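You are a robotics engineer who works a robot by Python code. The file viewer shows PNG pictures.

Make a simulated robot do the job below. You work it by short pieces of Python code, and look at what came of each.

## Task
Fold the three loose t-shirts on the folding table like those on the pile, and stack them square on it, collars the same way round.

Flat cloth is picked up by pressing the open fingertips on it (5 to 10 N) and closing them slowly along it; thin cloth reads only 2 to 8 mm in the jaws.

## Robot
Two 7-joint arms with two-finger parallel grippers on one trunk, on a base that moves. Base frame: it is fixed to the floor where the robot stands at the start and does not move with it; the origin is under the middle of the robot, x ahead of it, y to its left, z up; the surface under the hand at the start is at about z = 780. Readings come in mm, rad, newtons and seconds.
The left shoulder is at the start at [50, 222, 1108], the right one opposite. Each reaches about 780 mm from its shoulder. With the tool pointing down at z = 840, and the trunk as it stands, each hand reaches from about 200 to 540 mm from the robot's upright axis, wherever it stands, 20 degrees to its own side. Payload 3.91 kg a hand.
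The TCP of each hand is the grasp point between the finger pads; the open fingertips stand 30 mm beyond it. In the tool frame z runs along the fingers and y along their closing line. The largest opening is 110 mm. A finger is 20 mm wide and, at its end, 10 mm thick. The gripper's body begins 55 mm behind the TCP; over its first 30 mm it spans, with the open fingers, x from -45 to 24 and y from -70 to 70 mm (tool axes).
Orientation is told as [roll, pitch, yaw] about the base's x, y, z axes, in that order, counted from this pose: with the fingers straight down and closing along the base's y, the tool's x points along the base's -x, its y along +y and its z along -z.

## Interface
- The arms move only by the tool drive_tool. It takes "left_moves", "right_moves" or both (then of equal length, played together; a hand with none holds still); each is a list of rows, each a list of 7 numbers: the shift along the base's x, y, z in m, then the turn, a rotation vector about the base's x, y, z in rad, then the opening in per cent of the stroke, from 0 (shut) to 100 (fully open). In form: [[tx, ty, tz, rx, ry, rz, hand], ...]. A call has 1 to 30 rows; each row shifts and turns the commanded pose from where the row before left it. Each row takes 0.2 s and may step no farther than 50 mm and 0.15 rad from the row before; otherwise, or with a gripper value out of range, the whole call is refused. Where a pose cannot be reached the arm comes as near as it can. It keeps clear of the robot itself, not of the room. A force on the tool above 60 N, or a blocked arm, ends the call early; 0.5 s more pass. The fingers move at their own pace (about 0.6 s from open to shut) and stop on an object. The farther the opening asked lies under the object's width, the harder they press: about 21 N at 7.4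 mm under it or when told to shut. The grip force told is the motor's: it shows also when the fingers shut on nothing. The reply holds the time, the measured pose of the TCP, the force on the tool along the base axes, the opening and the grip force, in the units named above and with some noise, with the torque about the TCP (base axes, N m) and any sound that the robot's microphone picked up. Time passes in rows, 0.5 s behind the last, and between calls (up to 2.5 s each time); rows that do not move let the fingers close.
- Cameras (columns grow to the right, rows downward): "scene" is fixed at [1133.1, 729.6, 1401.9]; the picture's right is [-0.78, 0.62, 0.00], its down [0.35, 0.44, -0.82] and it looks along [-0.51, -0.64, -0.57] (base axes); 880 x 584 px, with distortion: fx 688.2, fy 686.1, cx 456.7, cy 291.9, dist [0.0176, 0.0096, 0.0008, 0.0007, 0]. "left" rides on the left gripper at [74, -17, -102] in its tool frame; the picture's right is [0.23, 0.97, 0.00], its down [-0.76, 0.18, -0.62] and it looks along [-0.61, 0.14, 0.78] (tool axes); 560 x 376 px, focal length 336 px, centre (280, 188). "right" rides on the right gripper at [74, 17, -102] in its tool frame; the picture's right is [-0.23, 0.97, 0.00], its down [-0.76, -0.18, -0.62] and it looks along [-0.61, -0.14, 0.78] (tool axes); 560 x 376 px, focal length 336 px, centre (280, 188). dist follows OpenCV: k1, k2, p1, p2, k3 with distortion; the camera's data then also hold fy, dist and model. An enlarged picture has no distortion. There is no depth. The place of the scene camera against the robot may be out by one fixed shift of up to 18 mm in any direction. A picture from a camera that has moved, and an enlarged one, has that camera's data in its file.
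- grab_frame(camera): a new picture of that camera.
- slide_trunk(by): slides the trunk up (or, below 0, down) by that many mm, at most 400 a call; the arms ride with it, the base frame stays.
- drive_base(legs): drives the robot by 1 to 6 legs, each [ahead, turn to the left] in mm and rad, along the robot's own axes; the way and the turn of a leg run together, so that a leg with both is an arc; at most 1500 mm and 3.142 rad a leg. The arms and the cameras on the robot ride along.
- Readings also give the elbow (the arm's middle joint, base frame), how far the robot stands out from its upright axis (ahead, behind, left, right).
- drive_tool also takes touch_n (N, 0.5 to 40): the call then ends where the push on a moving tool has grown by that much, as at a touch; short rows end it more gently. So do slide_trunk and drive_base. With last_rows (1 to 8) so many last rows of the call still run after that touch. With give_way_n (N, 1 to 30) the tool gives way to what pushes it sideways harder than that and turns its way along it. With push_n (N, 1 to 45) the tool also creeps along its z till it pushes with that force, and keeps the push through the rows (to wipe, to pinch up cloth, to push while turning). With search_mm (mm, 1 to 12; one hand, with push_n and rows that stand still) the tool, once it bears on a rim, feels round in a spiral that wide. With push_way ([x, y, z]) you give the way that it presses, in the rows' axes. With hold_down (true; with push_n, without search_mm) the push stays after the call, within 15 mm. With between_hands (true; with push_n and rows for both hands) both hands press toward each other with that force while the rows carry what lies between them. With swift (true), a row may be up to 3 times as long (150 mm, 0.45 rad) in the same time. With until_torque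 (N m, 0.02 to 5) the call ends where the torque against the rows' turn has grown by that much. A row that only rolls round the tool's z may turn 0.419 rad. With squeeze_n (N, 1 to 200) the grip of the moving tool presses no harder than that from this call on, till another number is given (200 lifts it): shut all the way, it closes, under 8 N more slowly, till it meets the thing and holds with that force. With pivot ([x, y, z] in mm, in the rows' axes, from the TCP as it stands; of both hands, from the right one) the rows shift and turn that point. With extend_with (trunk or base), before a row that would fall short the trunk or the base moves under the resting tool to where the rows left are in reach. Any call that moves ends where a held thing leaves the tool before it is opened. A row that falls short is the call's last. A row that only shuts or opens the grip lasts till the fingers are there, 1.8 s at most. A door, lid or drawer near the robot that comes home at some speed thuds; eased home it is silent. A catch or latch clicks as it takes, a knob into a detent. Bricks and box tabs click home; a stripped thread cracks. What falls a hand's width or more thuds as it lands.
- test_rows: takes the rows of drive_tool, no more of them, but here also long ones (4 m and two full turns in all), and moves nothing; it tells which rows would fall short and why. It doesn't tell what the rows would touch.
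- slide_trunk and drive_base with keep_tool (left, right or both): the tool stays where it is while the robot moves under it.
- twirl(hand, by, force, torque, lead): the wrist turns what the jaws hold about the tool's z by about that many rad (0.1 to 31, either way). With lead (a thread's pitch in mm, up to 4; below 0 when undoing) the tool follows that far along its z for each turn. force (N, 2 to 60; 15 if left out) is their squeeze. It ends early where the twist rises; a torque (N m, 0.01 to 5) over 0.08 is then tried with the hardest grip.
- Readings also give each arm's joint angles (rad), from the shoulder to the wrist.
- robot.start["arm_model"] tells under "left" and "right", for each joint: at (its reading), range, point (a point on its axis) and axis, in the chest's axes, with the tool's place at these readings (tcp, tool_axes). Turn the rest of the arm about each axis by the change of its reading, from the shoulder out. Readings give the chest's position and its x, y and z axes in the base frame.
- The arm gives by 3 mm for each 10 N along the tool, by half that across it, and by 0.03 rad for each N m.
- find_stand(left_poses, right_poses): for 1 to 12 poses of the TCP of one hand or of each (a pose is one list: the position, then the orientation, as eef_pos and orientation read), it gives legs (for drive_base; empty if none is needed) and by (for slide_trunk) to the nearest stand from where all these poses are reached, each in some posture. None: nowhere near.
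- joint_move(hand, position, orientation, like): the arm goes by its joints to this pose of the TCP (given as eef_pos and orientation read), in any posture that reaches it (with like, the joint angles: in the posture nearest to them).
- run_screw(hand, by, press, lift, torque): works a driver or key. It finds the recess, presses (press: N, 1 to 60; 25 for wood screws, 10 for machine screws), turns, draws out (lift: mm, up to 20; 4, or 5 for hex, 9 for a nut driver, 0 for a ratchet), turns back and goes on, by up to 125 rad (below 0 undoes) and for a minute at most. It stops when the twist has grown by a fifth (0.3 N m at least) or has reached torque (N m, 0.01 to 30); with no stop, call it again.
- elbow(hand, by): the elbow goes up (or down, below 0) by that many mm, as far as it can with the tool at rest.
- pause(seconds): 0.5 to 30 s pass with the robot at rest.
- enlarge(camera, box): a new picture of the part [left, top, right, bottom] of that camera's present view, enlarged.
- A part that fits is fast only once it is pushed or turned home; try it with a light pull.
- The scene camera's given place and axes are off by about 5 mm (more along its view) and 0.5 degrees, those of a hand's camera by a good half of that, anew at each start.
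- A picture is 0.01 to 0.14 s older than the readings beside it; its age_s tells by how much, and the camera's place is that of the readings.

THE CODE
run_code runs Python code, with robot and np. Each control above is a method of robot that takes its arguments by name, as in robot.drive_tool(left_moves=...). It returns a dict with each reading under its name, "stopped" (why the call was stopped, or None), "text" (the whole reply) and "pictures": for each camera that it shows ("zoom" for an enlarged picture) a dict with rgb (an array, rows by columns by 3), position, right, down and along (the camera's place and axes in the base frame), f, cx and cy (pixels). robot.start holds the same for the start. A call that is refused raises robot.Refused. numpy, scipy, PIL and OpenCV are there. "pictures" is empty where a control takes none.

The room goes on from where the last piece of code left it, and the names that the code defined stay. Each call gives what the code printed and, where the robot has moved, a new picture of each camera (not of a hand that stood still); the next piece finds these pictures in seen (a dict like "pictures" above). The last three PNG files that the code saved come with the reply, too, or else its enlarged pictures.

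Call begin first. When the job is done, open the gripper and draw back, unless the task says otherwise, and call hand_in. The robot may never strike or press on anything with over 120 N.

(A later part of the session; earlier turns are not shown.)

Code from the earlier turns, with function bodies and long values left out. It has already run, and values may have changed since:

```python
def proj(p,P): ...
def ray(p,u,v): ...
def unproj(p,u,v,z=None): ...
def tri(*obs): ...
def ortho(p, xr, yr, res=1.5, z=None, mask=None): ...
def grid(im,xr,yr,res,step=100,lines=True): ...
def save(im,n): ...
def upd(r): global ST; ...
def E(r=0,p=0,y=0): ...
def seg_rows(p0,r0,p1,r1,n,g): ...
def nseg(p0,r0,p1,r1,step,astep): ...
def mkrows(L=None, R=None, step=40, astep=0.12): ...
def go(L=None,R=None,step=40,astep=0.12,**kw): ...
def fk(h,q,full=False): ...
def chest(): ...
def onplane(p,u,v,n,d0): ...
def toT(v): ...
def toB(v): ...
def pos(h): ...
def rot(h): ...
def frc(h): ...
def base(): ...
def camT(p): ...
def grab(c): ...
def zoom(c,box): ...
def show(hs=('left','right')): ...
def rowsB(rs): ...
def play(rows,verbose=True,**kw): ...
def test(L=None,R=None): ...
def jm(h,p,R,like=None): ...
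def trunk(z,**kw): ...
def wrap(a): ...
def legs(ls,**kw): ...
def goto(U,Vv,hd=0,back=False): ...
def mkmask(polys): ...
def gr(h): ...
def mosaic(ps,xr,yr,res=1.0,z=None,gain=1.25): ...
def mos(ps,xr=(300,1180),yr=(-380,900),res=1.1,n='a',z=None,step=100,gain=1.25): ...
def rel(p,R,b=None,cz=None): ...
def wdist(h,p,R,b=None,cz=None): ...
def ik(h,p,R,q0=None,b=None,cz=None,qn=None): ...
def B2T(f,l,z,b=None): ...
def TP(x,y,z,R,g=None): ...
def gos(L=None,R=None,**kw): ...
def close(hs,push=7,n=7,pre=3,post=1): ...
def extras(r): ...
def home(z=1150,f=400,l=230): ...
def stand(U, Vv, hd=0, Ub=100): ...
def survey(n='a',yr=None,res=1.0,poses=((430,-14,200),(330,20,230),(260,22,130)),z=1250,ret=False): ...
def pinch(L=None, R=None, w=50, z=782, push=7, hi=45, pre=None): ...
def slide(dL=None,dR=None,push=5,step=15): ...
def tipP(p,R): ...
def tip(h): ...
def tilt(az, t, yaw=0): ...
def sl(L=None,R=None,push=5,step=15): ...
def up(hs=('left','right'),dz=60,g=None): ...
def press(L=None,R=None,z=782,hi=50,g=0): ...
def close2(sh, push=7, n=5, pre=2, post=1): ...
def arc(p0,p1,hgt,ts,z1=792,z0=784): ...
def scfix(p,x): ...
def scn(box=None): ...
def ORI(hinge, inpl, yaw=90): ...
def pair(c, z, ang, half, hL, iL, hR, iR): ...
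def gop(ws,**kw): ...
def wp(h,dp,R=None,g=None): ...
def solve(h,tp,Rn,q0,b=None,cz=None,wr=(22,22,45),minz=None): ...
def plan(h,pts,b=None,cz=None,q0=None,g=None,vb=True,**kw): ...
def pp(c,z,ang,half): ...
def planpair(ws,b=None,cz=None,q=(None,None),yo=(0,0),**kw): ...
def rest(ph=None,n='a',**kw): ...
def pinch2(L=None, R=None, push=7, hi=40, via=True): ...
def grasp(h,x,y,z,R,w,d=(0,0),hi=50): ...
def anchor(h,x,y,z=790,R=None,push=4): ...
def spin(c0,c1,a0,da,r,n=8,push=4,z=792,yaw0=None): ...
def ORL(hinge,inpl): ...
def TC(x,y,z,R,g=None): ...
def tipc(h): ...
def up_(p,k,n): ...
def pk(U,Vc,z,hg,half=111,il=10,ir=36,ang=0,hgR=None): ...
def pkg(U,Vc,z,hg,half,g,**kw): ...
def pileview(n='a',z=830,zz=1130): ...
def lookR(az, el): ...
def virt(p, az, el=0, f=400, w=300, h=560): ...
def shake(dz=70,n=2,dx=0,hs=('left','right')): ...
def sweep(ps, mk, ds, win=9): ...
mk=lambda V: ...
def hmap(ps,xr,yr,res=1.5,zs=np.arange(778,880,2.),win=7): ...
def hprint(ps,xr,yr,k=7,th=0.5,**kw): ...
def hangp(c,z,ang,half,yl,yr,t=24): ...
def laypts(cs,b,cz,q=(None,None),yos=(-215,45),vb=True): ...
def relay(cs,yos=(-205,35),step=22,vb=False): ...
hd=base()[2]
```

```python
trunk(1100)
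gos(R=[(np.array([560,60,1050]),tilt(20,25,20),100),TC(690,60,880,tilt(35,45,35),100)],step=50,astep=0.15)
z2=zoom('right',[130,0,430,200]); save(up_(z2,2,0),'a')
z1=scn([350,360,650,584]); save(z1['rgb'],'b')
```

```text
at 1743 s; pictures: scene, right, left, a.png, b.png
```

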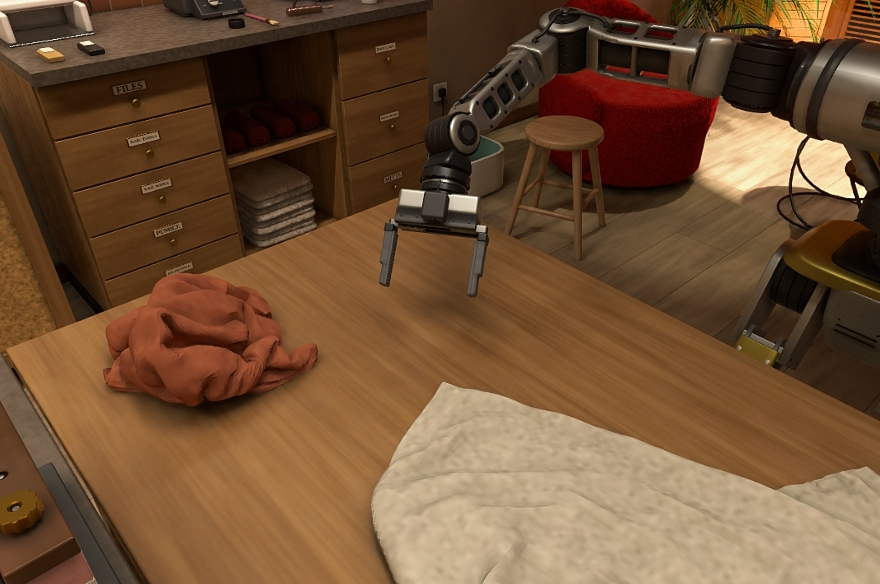

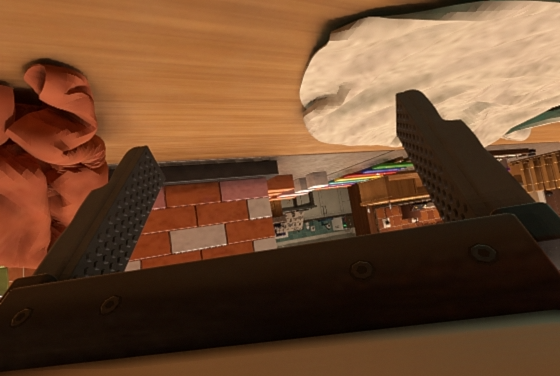

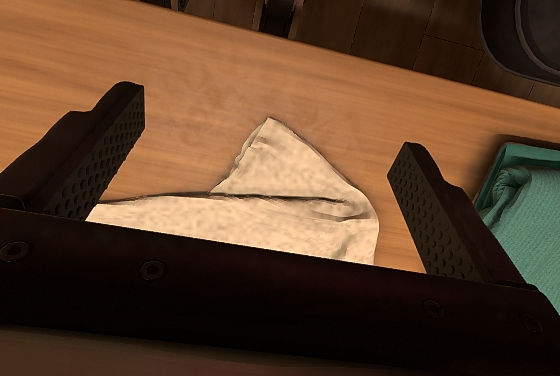

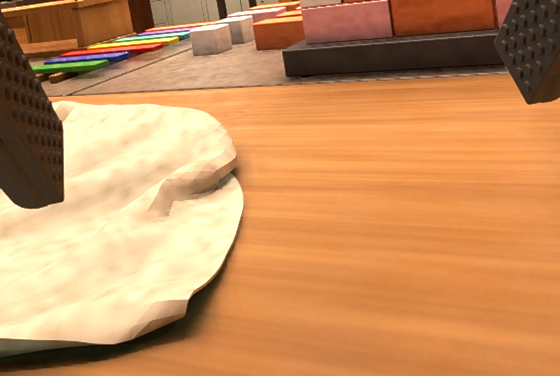

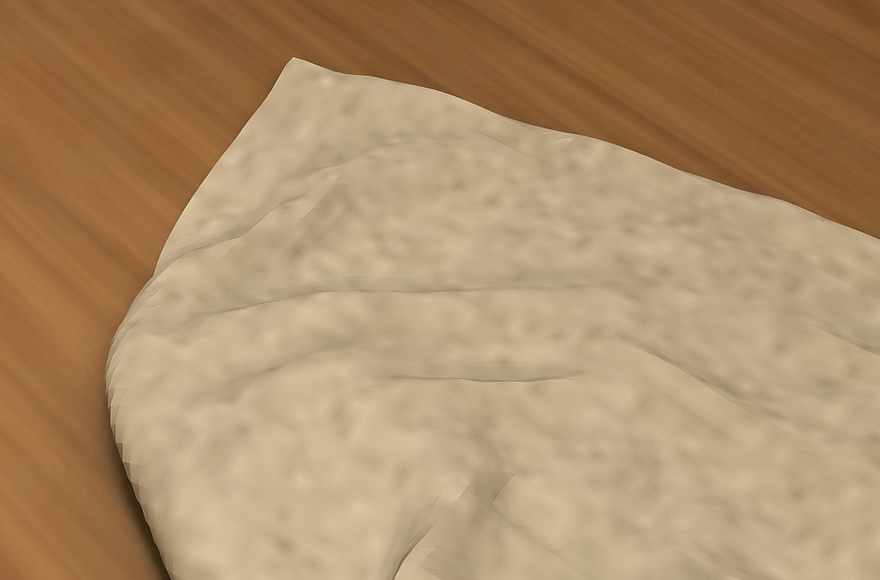

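```python
home(1150); stand(175,130,0); trunk(1060)
pinch2(L=(900,228,tilt(12,42,12),48,(0,0),790),R=(745,152,E(0,0,35),46,(0,0),783),push=6)
gos(L=[TP(880,200,1010,tilt(5,42,5),0)],R=[TP(600,130,950,E(0,0,30),0)],step=25); robot.pause(seconds=0.5); show()
z1=scn([200,200,700,584]); save(z1['rgb'],'a')
```

```text
base [171.4 129.5  -0.4]
NOT MOVED left hand would fall short: row 2 (row 2: the arm would meet the other arm; short by 20.0 mm and 0.035 rad; another posture of the arm reaches the last pose; with extend_with the robot looks for a place from which the rows are in reach)
right hand would fall short: row 2 (row 2: the arm would meet the other arm; short by 27.0 mm and 0.035 rad; another posture of the arm reaches the last pose; with extend_with the robot looks for a place from which the rows are in reach)
Traceback (most recent call last):
  File "code185", line 2, in <module>
    pinch2(L=(900,228,tilt(12,42,12),48,(0,0),790),R=(745,152,E(0,0,35),46,(0,0),783),push=6)
    ~~~~~~^^^^^^^^^^^^^^^^^^^^^^^^^^^^^^^^^^^^^^^^^^^^^^^^^^^^^^^^^^^^^^^^^^^^^^^^^^^^^^^^^^^
  File "code73", line 8, in pinch2
    gos(**W); gos(**{k:[TP(a[0],a[1],a[5]+5,a[2],a[3])] for k,a in A.items()},step=18)
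    ~~~^^^^^
  File "code26", line 8, in gos
    print('NOT MOVED',r['text']); raise RuntimeError('reach')
                                  ^^^^^^^^^^^^^^^^^^^^^^^^^^^
RuntimeError: reach
at 1759 s; pictures: scene, right, left
```

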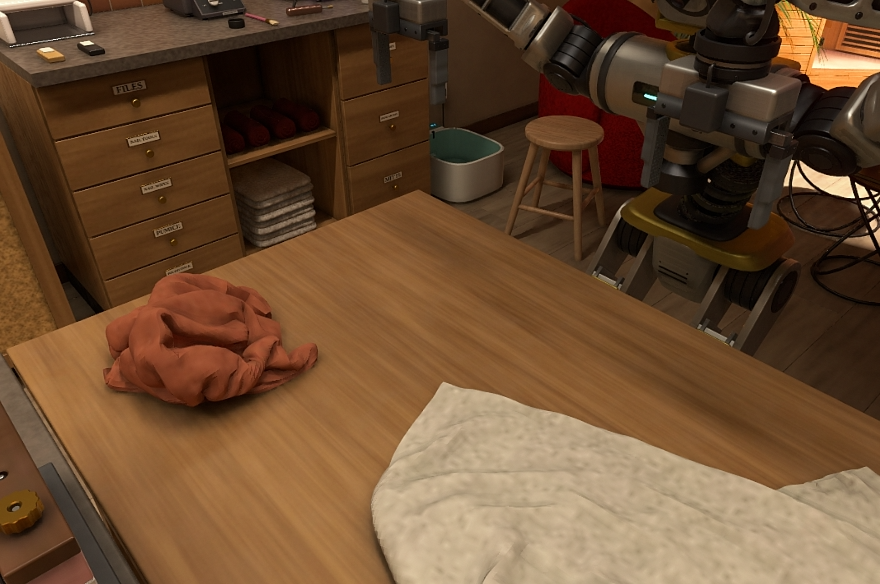

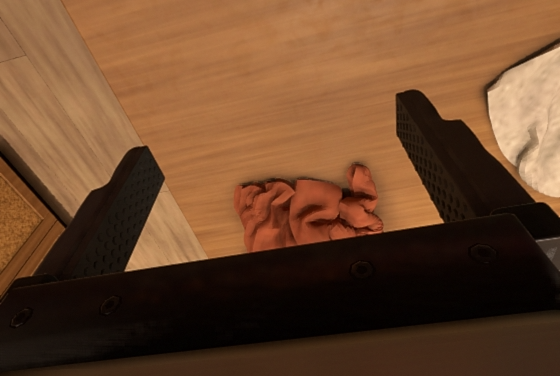

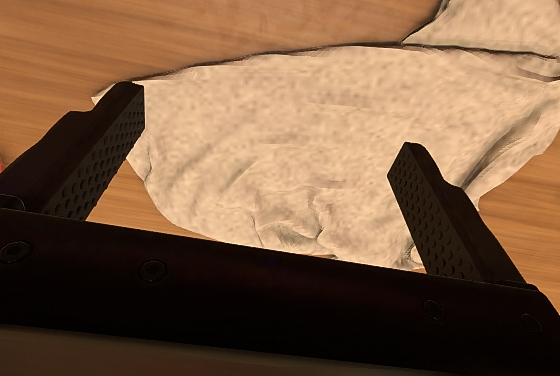

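```python
pinch2(R=(748,152,E(0,0,60),46,(0,0),783),push=6)
gos(R=[TP(700,125,830,E(0,0,50),0),TP(510,105,830,E(0,0,35),0)],step=22); show()
gos(L=[(np.array([560,330,1130]),E(0,0,-25),100)],step=50); pl=gr('left')
mos([pl,scn()],xr=(400,1100),yr=(0,800),res=0.9,z=785)
```

```text
right tip [749.3 153.4 782.3] w 3.1 gf 21.1 F [-0.8 -0.   5.1]
left pos [ 577.4  354.5 1108.3] ori [ 0.   0.1 -0.6] F [ 0.6  0.1 -0.4] w 109.8 gf 0.0 elb [ 371.  539. 1232.] q [ 2.5   0.77 -2.04  1.65  2.22 -1.75  0.78]
right pos [509.4 105.6 855.9] ori [-0.1  0.4 34.9] F [ 0.3 -0.1  0. ] w 2.9 gf 20.9 elb [ 493. -165. 1147.] q [ 1.9   0.28 -1.94  1.99  1.77 -1.21  0.98]
t 1769.0 base [171.8 129.6  -0.4] chestz 1059.2 stopped None 05:33
at 1770 s; pictures: scene, right, left, a.png
```

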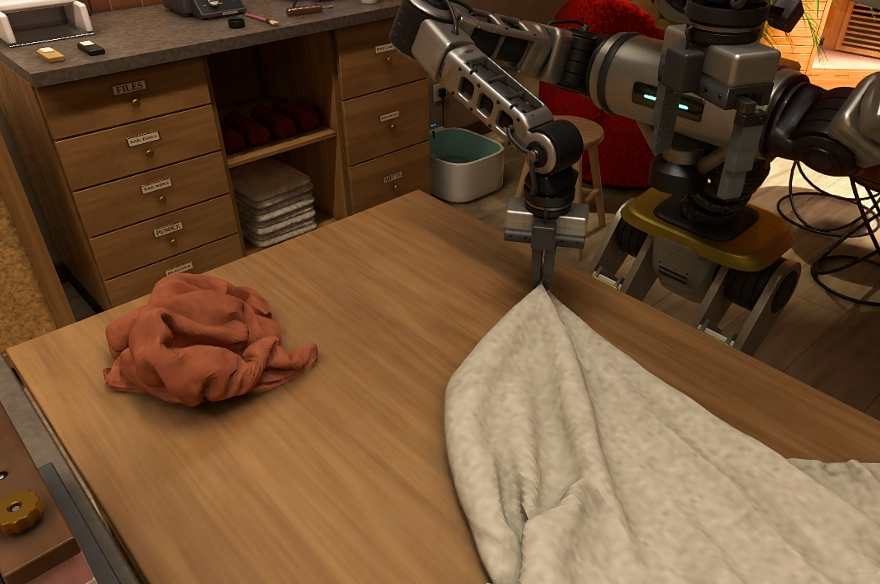

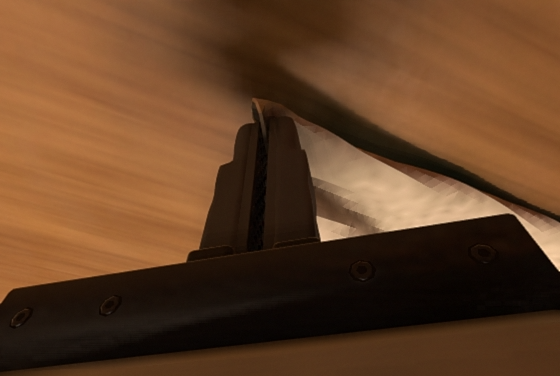

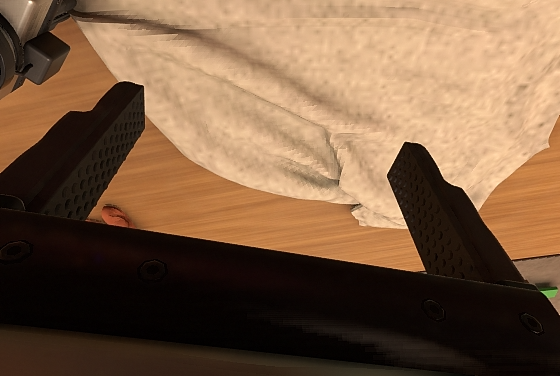

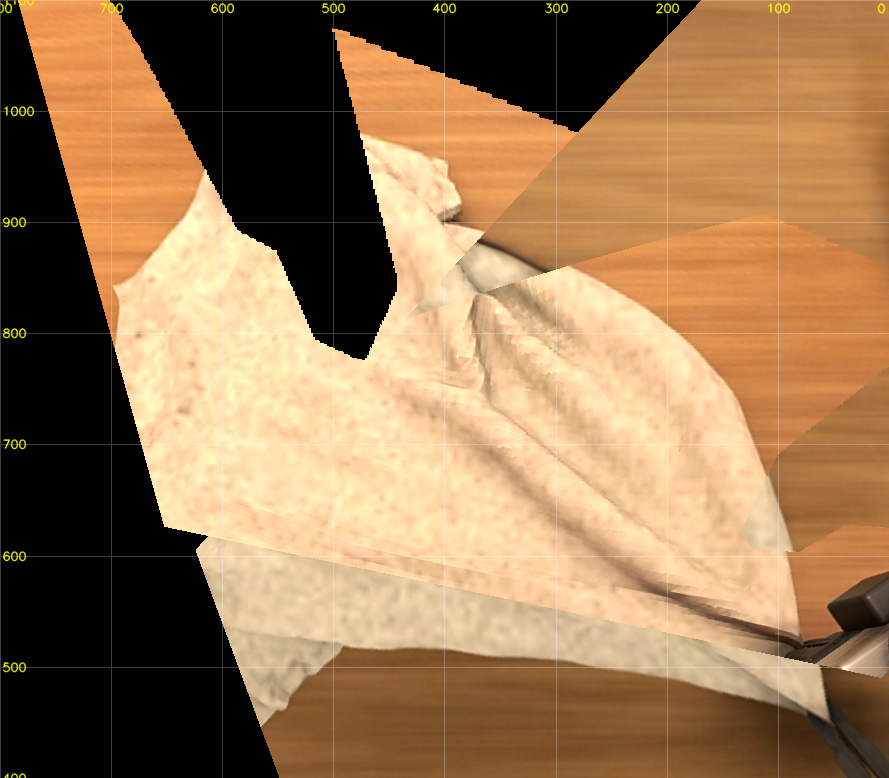

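```python
gos(R=[TP(500,100,800,tilt(60,15,35),0)],step=20)
pinch2(L=(778,203,tilt(45,18,45),50,(0,0),790),push=6)
gos(L=[TP(800,185,900,tilt(20,25,35),0),TP(840,150,1040,tilt(0,38,20),0)],step=25); robot.pause(seconds=0.7); show()
z1=scn([200,150,700,584]); save(z1['rgb'],'a')
```

```text
left tip [777.8 201.2 785.5] w 4.2 gf 7.3 F [ 0.  -1.3  5.9]
  > stopped in row 11 (left hand): the held thing left the tool; the commanded pose is now the measured one
  STOP stopped in row 11 (left hand): the held thing left the tool; the commanded pose is now the measured one
left pos [ 813.4  158.  1040.3] ori [-13.1 -32.8  26.9] F [-0.2 -0.8  1. ] w 0.8 gf 0.1 elb [ 495.  346. 1191.] q [ 2.05  0.06 -2.01  0.97  1.7  -1.17  1.31]
right pos [495.8  92.4 833.8] ori [  6.6 -13.5  34.2] F [-0.3  0.8 -0.4] w 2.9 gf 20.8 elb [ 486. -214. 1130.] q [ 1.85  0.47 -2.02  2.23  1.39 -0.97  1.18]
t 1786.3 base [171.8 129.6  -0.4] chestz 1061.4 stopped stopped in row 11 (left hand): the held thing left the tool; the commanded pose is now the measured one 05:36
at 1787 s; pictures: scene, right, left, a.png
```

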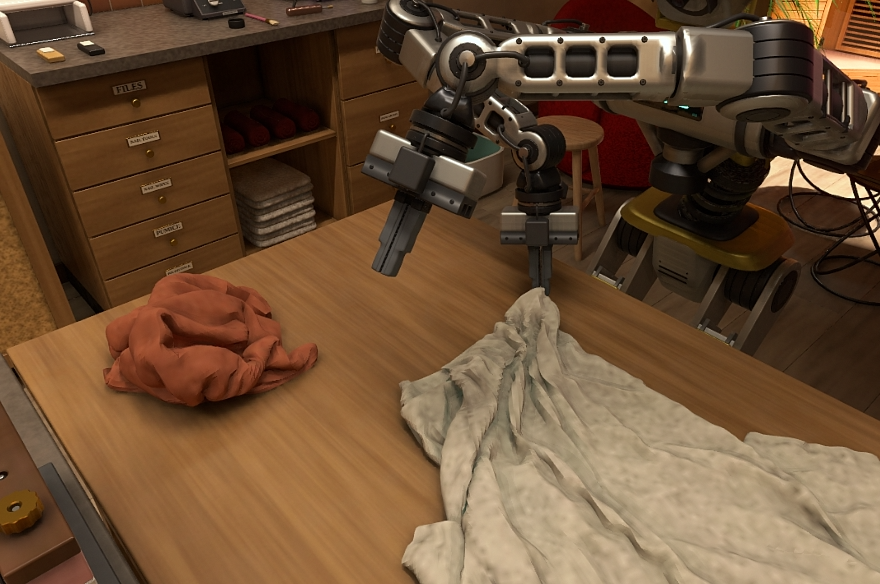

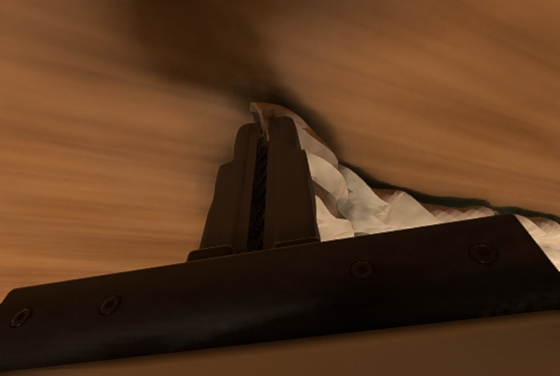

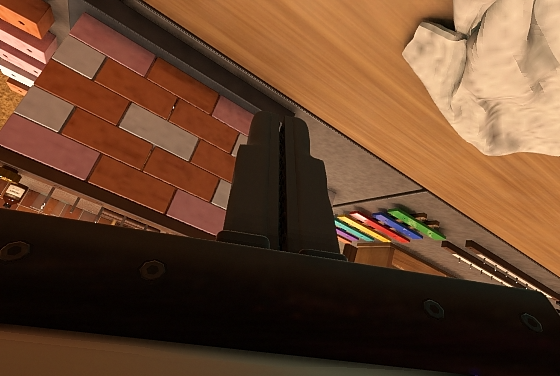

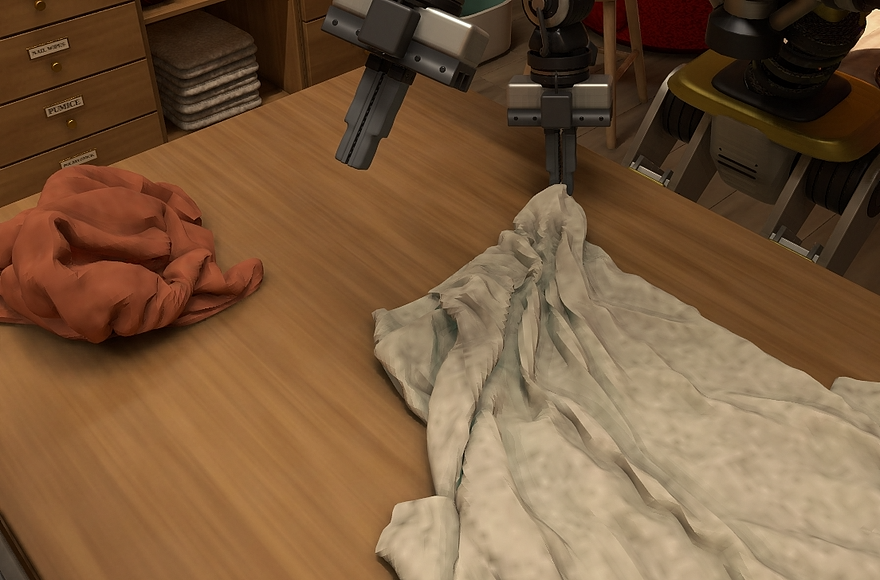

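```python
go(R=[wp('right',[0,-5,2],None,30),wp('right',[0,-20,90],None,50)],step=25)
ps=rest(ph=((450,-10,230),(330,15,260),(330,15,110)),yr=(-50,800),res=0.85)
z1=scn([370,280,620,480]); save(z1['rgb'],'b')
```

```text
at 1797 s; pictures: scene, right, left, a.png, b.png
```

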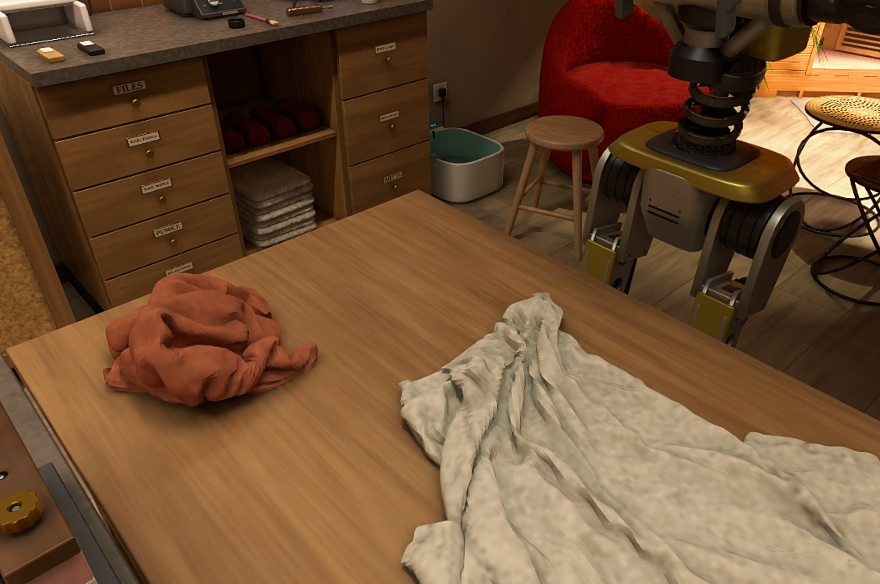

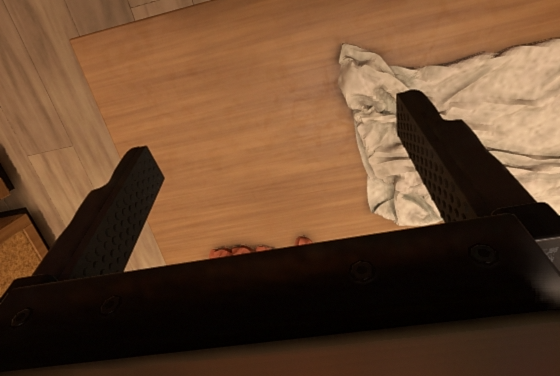

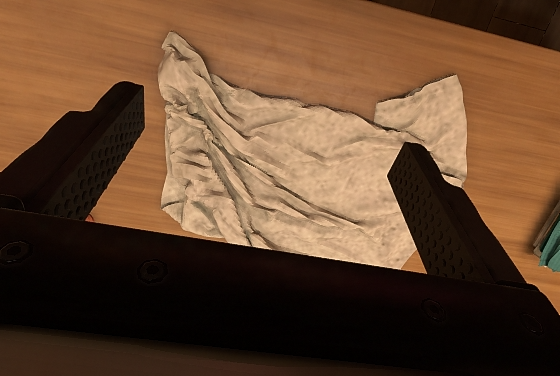

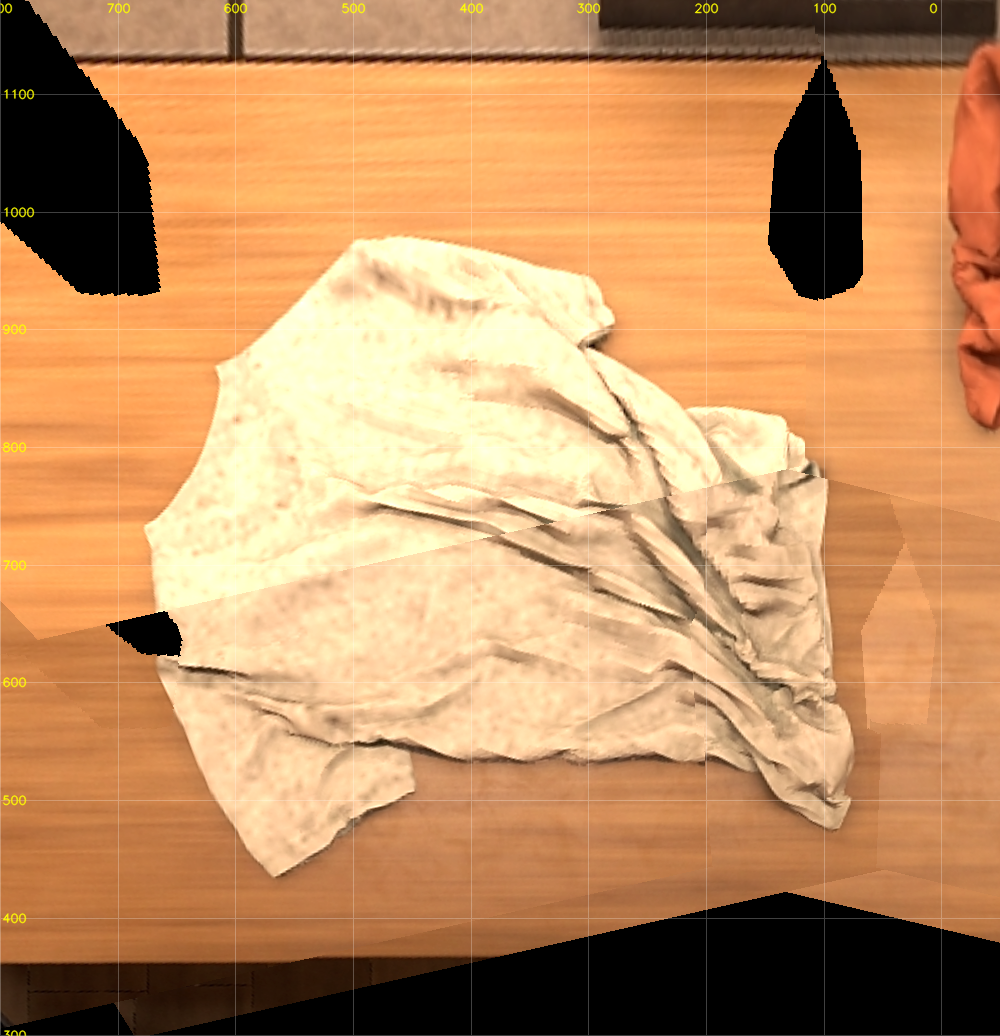

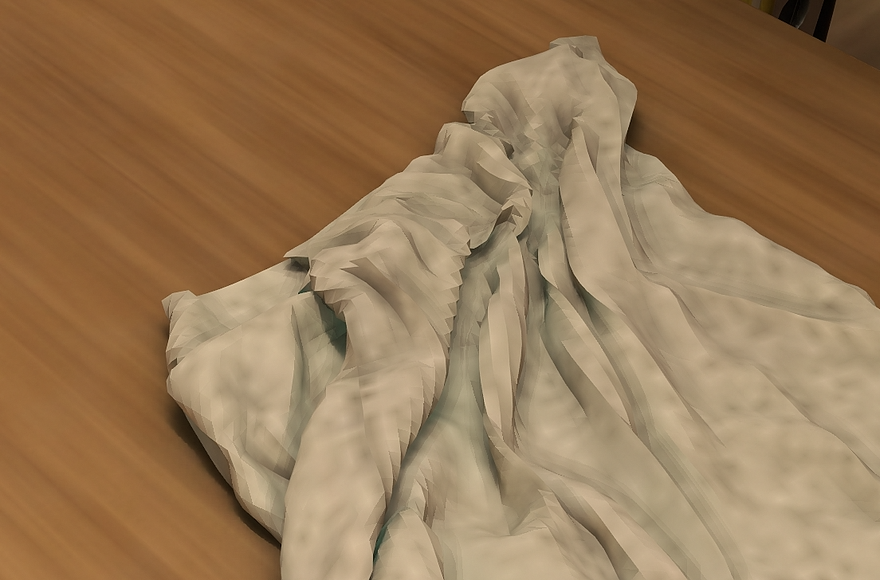

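```python
trunk(1060)
pinch2(L=(798,130,tilt(-10,25,-10),48,(0,0),785),R=(497,98,E(0,0,20),46,(0,0),783),push=6)
gos(L=[TP(810,170,1000,tilt(-5,30,-5),0)],R=[TP(490,150,1000,E(0,0,10),0)],step=25); show()
for d in (370,410):
    gos(L=[TP(490+d,170,1000,tilt(-5,36,-5),0)],step=15); print(d,frc('left').round(1),frc('right').round(1))
    if frc('right')[0]>1.8: break
z1=scn([200,100,700,534]); save(z1['rgb'],'a')
```

```text
left tip [801.7 130.1 783.7] w 3.2 gf 8.7 F [0.  0.3 4.3]
  right tip [496.3  99.2 782.5] w 3.5 gf 20.5 F [-0.4 -1.4  5.3]
left pos [ 792.5  171.3 1027.2] ori [  0.1 -29.7  -5.4] F [ 0.   0.5 -1.1] w 3.5 gf 8.3 elb [ 490.  380. 1186.] q [ 2.04  0.18 -1.95  1.1   1.74 -1.18  0.82]
right pos [ 489.6  148.8 1026.6] ori [-0.2 -0.1 10.4] F [-0.1 -0.5  0.1] w 3.5 gf 20.9 elb [ 456. -135. 1240.] q [ 2.24  0.19 -1.71  1.8   2.21 -1.44  1.32]
t 1813.0 base [171.8 129.6  -0.4] chestz 1061.7 stopped None 05:38
370 [-1.3  0.8 -1.8] [ 1.2  0.7 -1. ]
410 [-5.   0.5 -0.2] [ 4.5 -0.   0.7]
at 1816 s; pictures: scene, right, left, a.png
```

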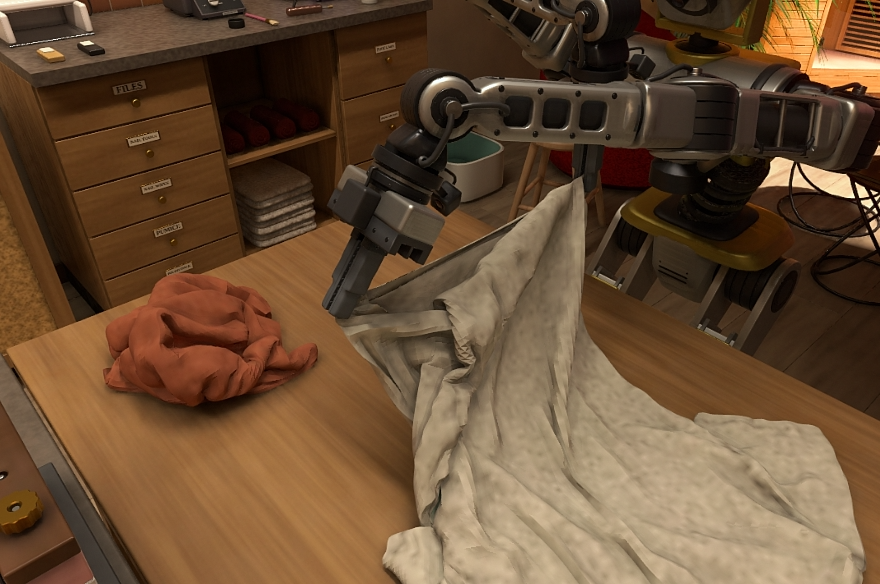

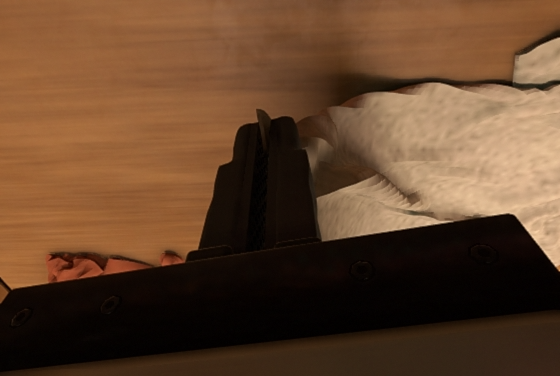

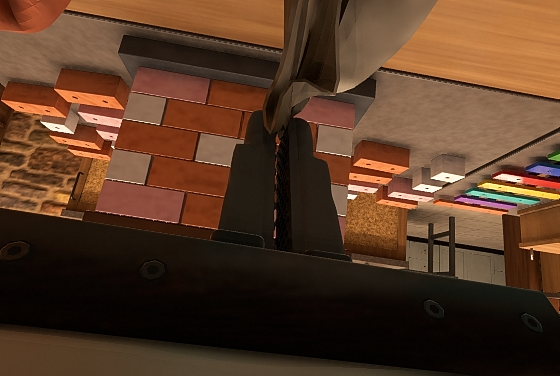

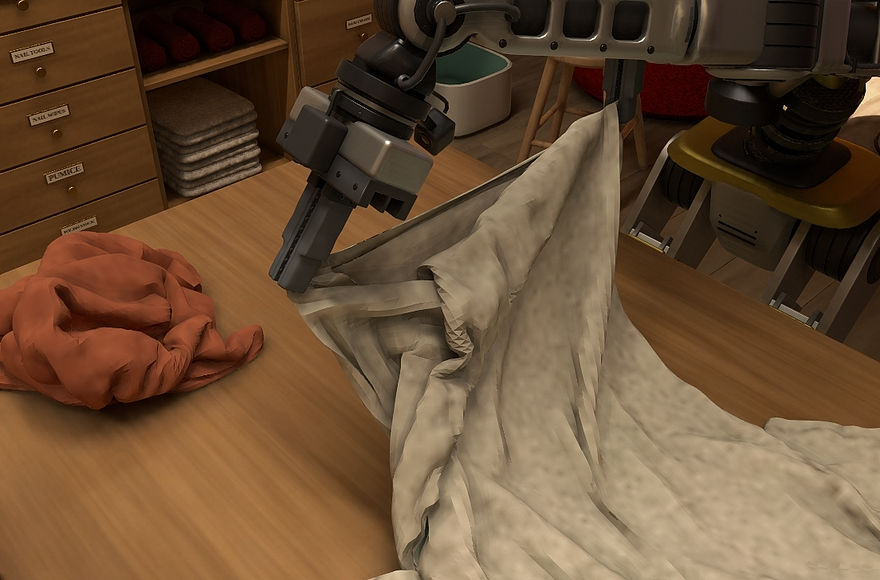

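```python
gos(L=[TP(865,170,1000,tilt(-5,36,-5),0),TP(865,90,880,tilt(-10,36,-10),0),TP(865,55,800,tilt(-12,36,-12),0)],R=[TP(495,150,1000,E(0,0,10),0),TP(495,90,880,E(0,0,10),0),TP(495,55,800,E(0,0,10),0)],step=25)
go(L=[wp('left',[0,-3,2],None,30),wp('left',[-30,0,90],None,100)],R=[wp('right',[0,-3,2],None,30),wp('right',[0,-60,120],None,100)],step=25)
gos(L=[(np.array([740,150,960]),tilt(-10,10,-10),100)]); la=gr('left')
gos(L=[(np.array([735,110,955]),tilt(-15,12,-15),100)]); lb=gr('left')
hprint([la,lb],(730,900),(30,200),zs=np.arange(775,860,1.5))
mos([la],xr=(680,950),yr=(0,300),res=0.35,z=800,step=50,gain=1.1,n='a')
z1=scn([300,300,560,500]); save(z1['rgb'],'b')
```

```text
900  782  782  799  782  784  782  782  794  794  794  794  775  775  775  800  794  823
889  787  802  787  787  787  788  799  798  798  780  778  782  781  780  776  775  830
879  796  811  810  775  775  775  775  778  782  787  788  792  792  790  787  780  775
868  778  780  781  781  782  782  786  787  792  796  798  802  802  799  794  787  782
858  794  792  790  792  793  793  794  793  799  806  806  812  812  810  804  796  792
847  810  804  800  799  802  802  804  800  799    .    .  802  823  794  812  805  799
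837  823  818  804    .    .  798  787  810  802  806  808    .  790  829  822  778  778
826  832  832  812  799  798  790  793    .  811  814  817  775  776  775  781  790  799
816  817  820  823  810  810  798  796    .  817  820  786  782  784  784  838  775  775
805    .  824  822  814  802  805  805    .  816  810  793  790  775  775  775  775  782
795  812  816  818  816  812  812  816  816  824  804  805  775  782  780  781  775  781
784  826  820  818  824  816  810  816  822  838  805  805  776  775  775  790  776  792
774  838  823  824    .  824  820  820  824  798  808  775  786  778  780  784  780  796
763  806  828  834    .  834    .  829    .  806  810  788  788    .    .    .    .  786
753  818  824  834    .  844  838  838  816  810    .  806    .    .    .    .    .    .
742  824  824  781  778  775  775  775  822    .    .    .    .    .    .    .    .    .
732  800  798  798  794  816  838  859    .    .    .    .  814  817  811  818  812    .
     200  190  179  168  158  148  137  126  116  106   95   84   74   64   53   42   32
at 1826 s; pictures: scene, right, left, a.png, b.png
```

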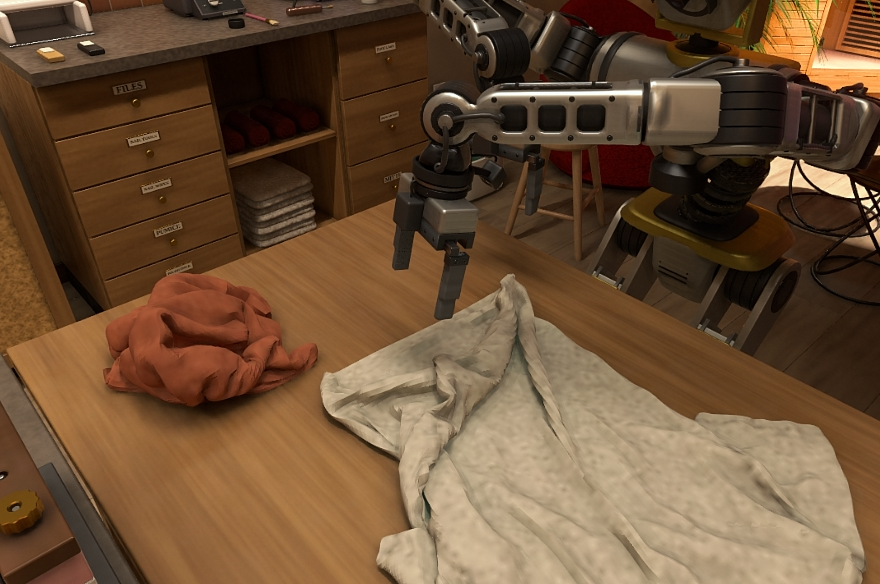

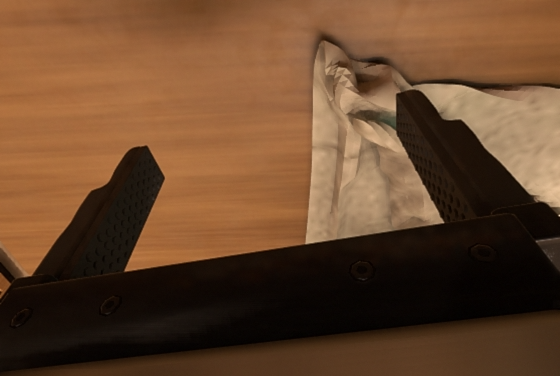

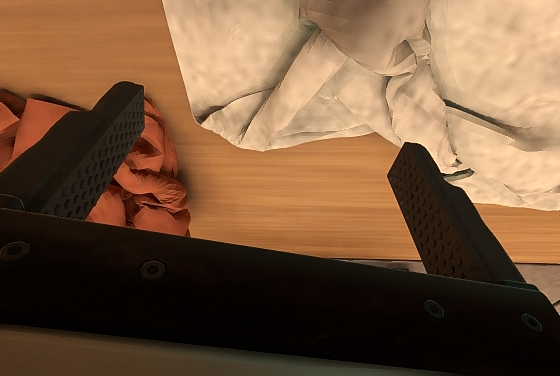

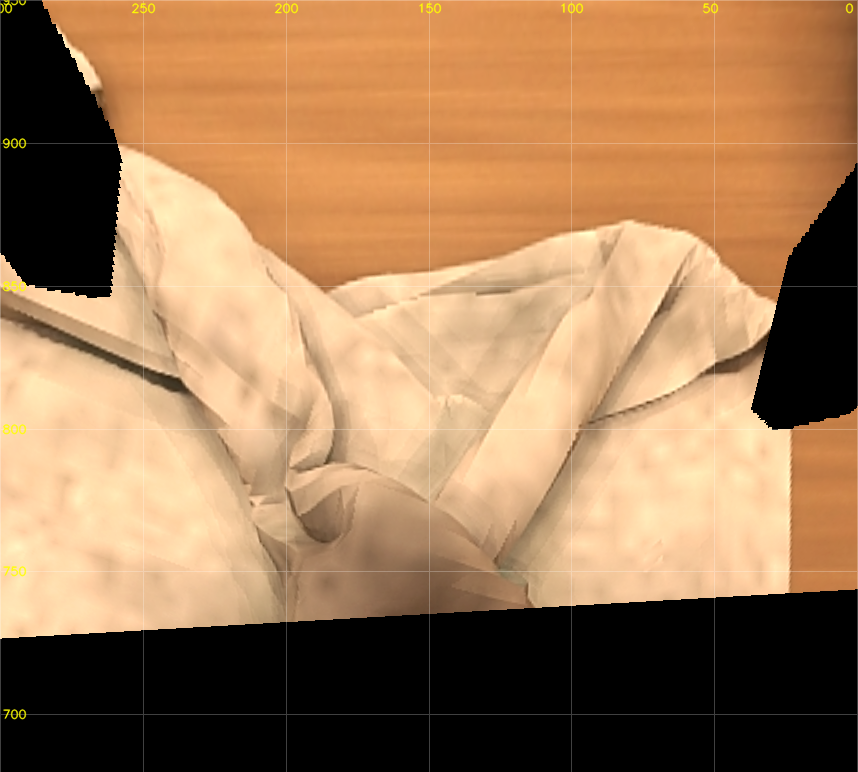

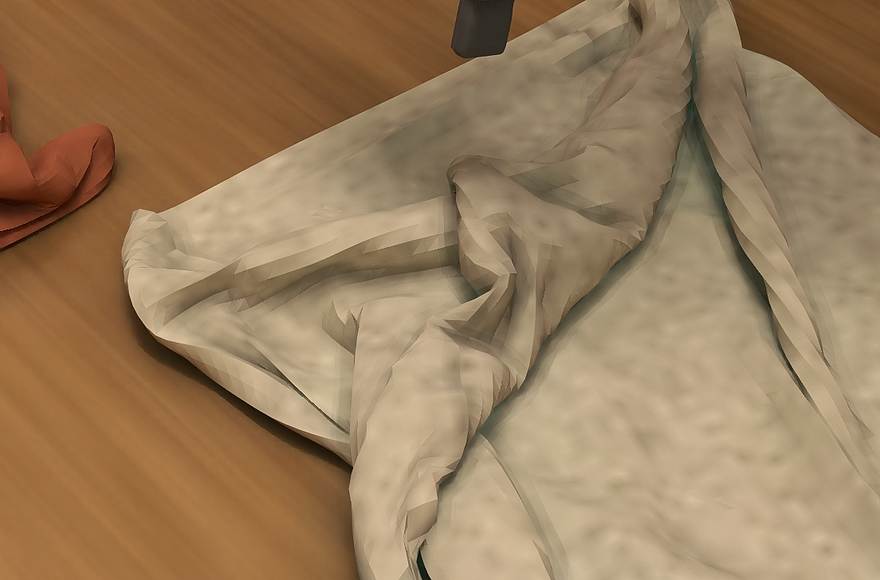

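```python
gos(L=[(np.array([700,400,960]),E(0,0,0),0)])
anchor('left',740,400,790,R=tilt(0,8,0))
grasp('right',738,128,817,tilt(15,12,10),46,hi=60)
gos(R=[TP(745,90,850,tilt(15,12,10),0),TP(760,40,840,tilt(10,14,10),0)],step=12); show()
z1=scn([300,260,600,500]); save(z1['rgb'],'b')
```

```text
anchor [739.4 402.3 785.9] [ 0.1 -0.   0.7]
  right tip [739.8 128.3 817.2] w 2.4 gf 2.9 F [-1.   0.4 -0.2]
left pos [735.2 402.1 817.2] ori [ 0.3 -8.   0.1] F [ 0.2 -0.3  0.7] w 0.3 gf 16.4 elb [ 465.  524. 1092.] q [ 1.74  0.7  -2.07  1.3   1.73 -1.12  0.57]
right pos [752.4  38.7 870.8] ori [  0.2 -13.9  10. ] F [ 0.2 -0.5  0.6] w 2.4 gf 3.3 elb [ 503. -164. 1127.] q [ 1.82  0.28 -2.04  1.22  1.78 -1.1   0.71]
t 1843.0 base [171.8 129.6  -0.4] chestz 1062.0 stopped None 05:42
at 1843 s; pictures: scene, right, left, b.png
```

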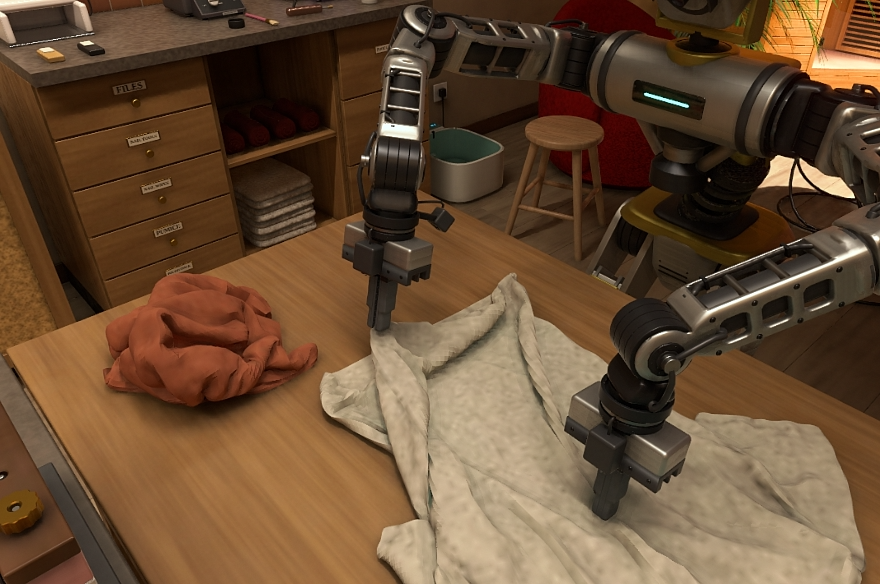

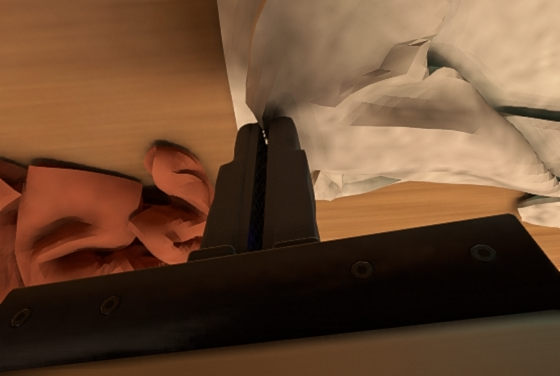

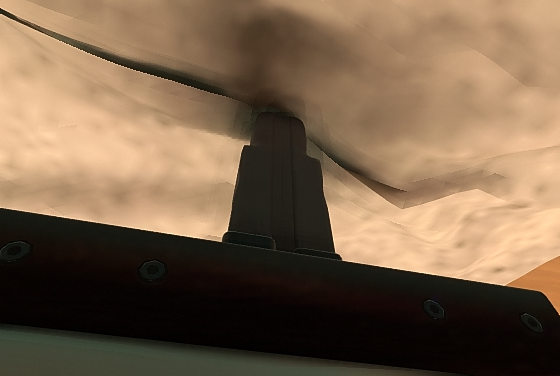

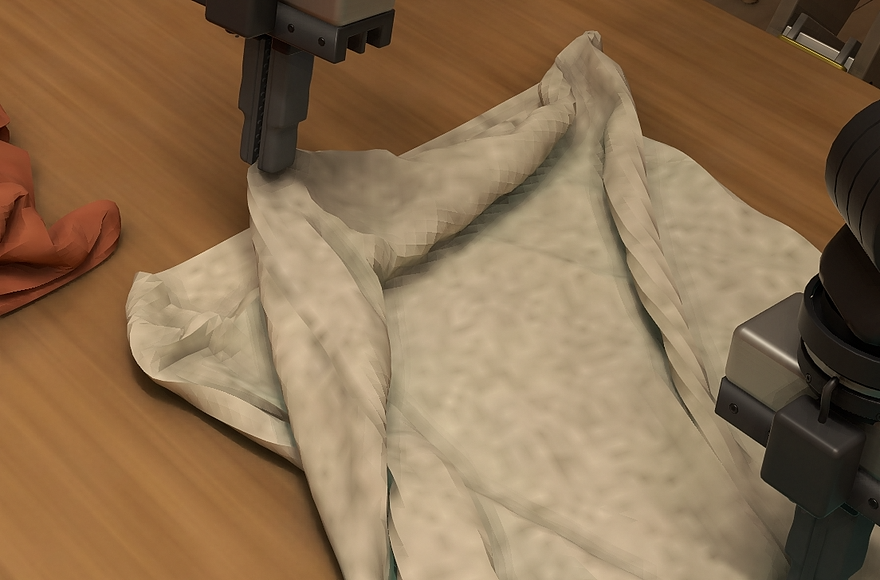

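```python
play({'left':[[0,0,0,0,0,0,0]]*4},push_n=4,push_way=[0,0,-1])
gos(R=[TP(830,35,860,tilt(10,28,10),0),TP(900,35,850,tilt(8,40,10),0)],step=14); show()
z1=scn([250,260,600,540]); save(z1['rgb'],'b')
```

```text
left pos [735.4 401.7 814. ] ori [ 0.3 -8.1  0.1] F [-1.3 -0.   5.7] w 0.3 gf 15.6 elb [ 462.  524. 1093.] q [ 1.74  0.7  -2.07  1.3   1.73 -1.12  0.57]
right pos [881.5  31.6 880.6] ori [ -2.  -40.3  10.8] F [-0.8  0.1 -0.2] w 3.0 gf 3.1 elb [ 518. -125. 1092.] q [ 1.71  0.15 -2.08  0.84  1.56 -0.71  0.66]
t 1846.7 base [171.8 129.6  -0.4] chestz 1060.4 stopped None 05:43
at 1847 s; pictures: scene, right, left, b.png
```

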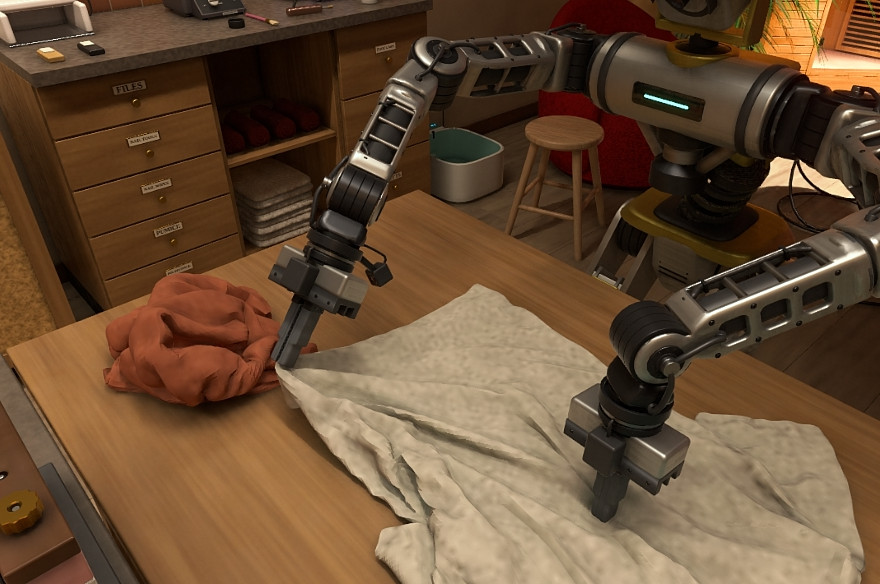

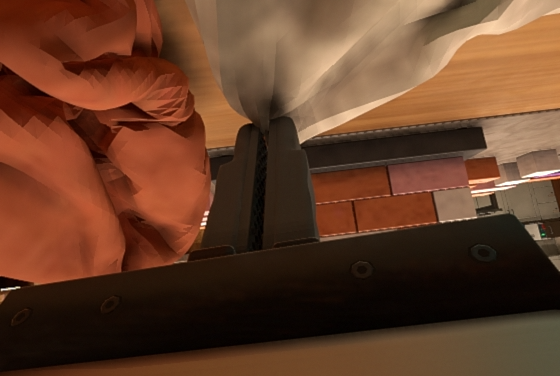

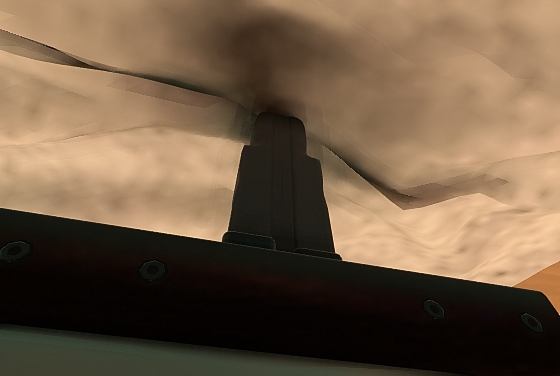

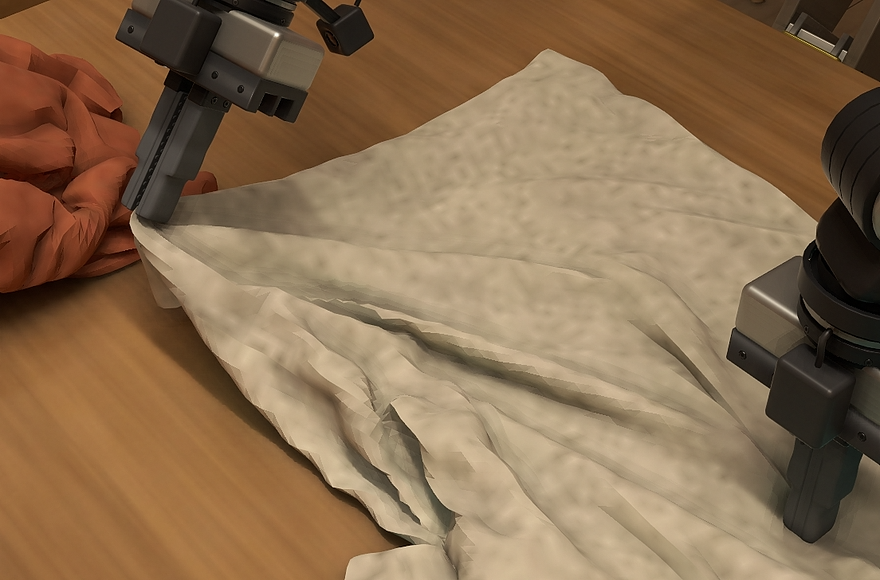

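```python
gos(R=[TP(915,38,835,tilt(8,42,10),0),TP(885,45,800,tilt(8,40,10),0)],step=12)
go(R=[wp('right',[0,0,2],None,25),wp('right',[-30,0,90],None,40)],L=[wp('left',[0,0,20]),wp('left',[0,0,90])],step=25)
rest(ph=False); stand(190,400,0); ps=survey(yr=(-80,800),res=0.85,poses=((430,-8,220),(330,20,260),(280,18,110)))
```

```text
base [190.4 399.3   0.7]
at 1872 s; pictures: scene, right, left, a.png
```

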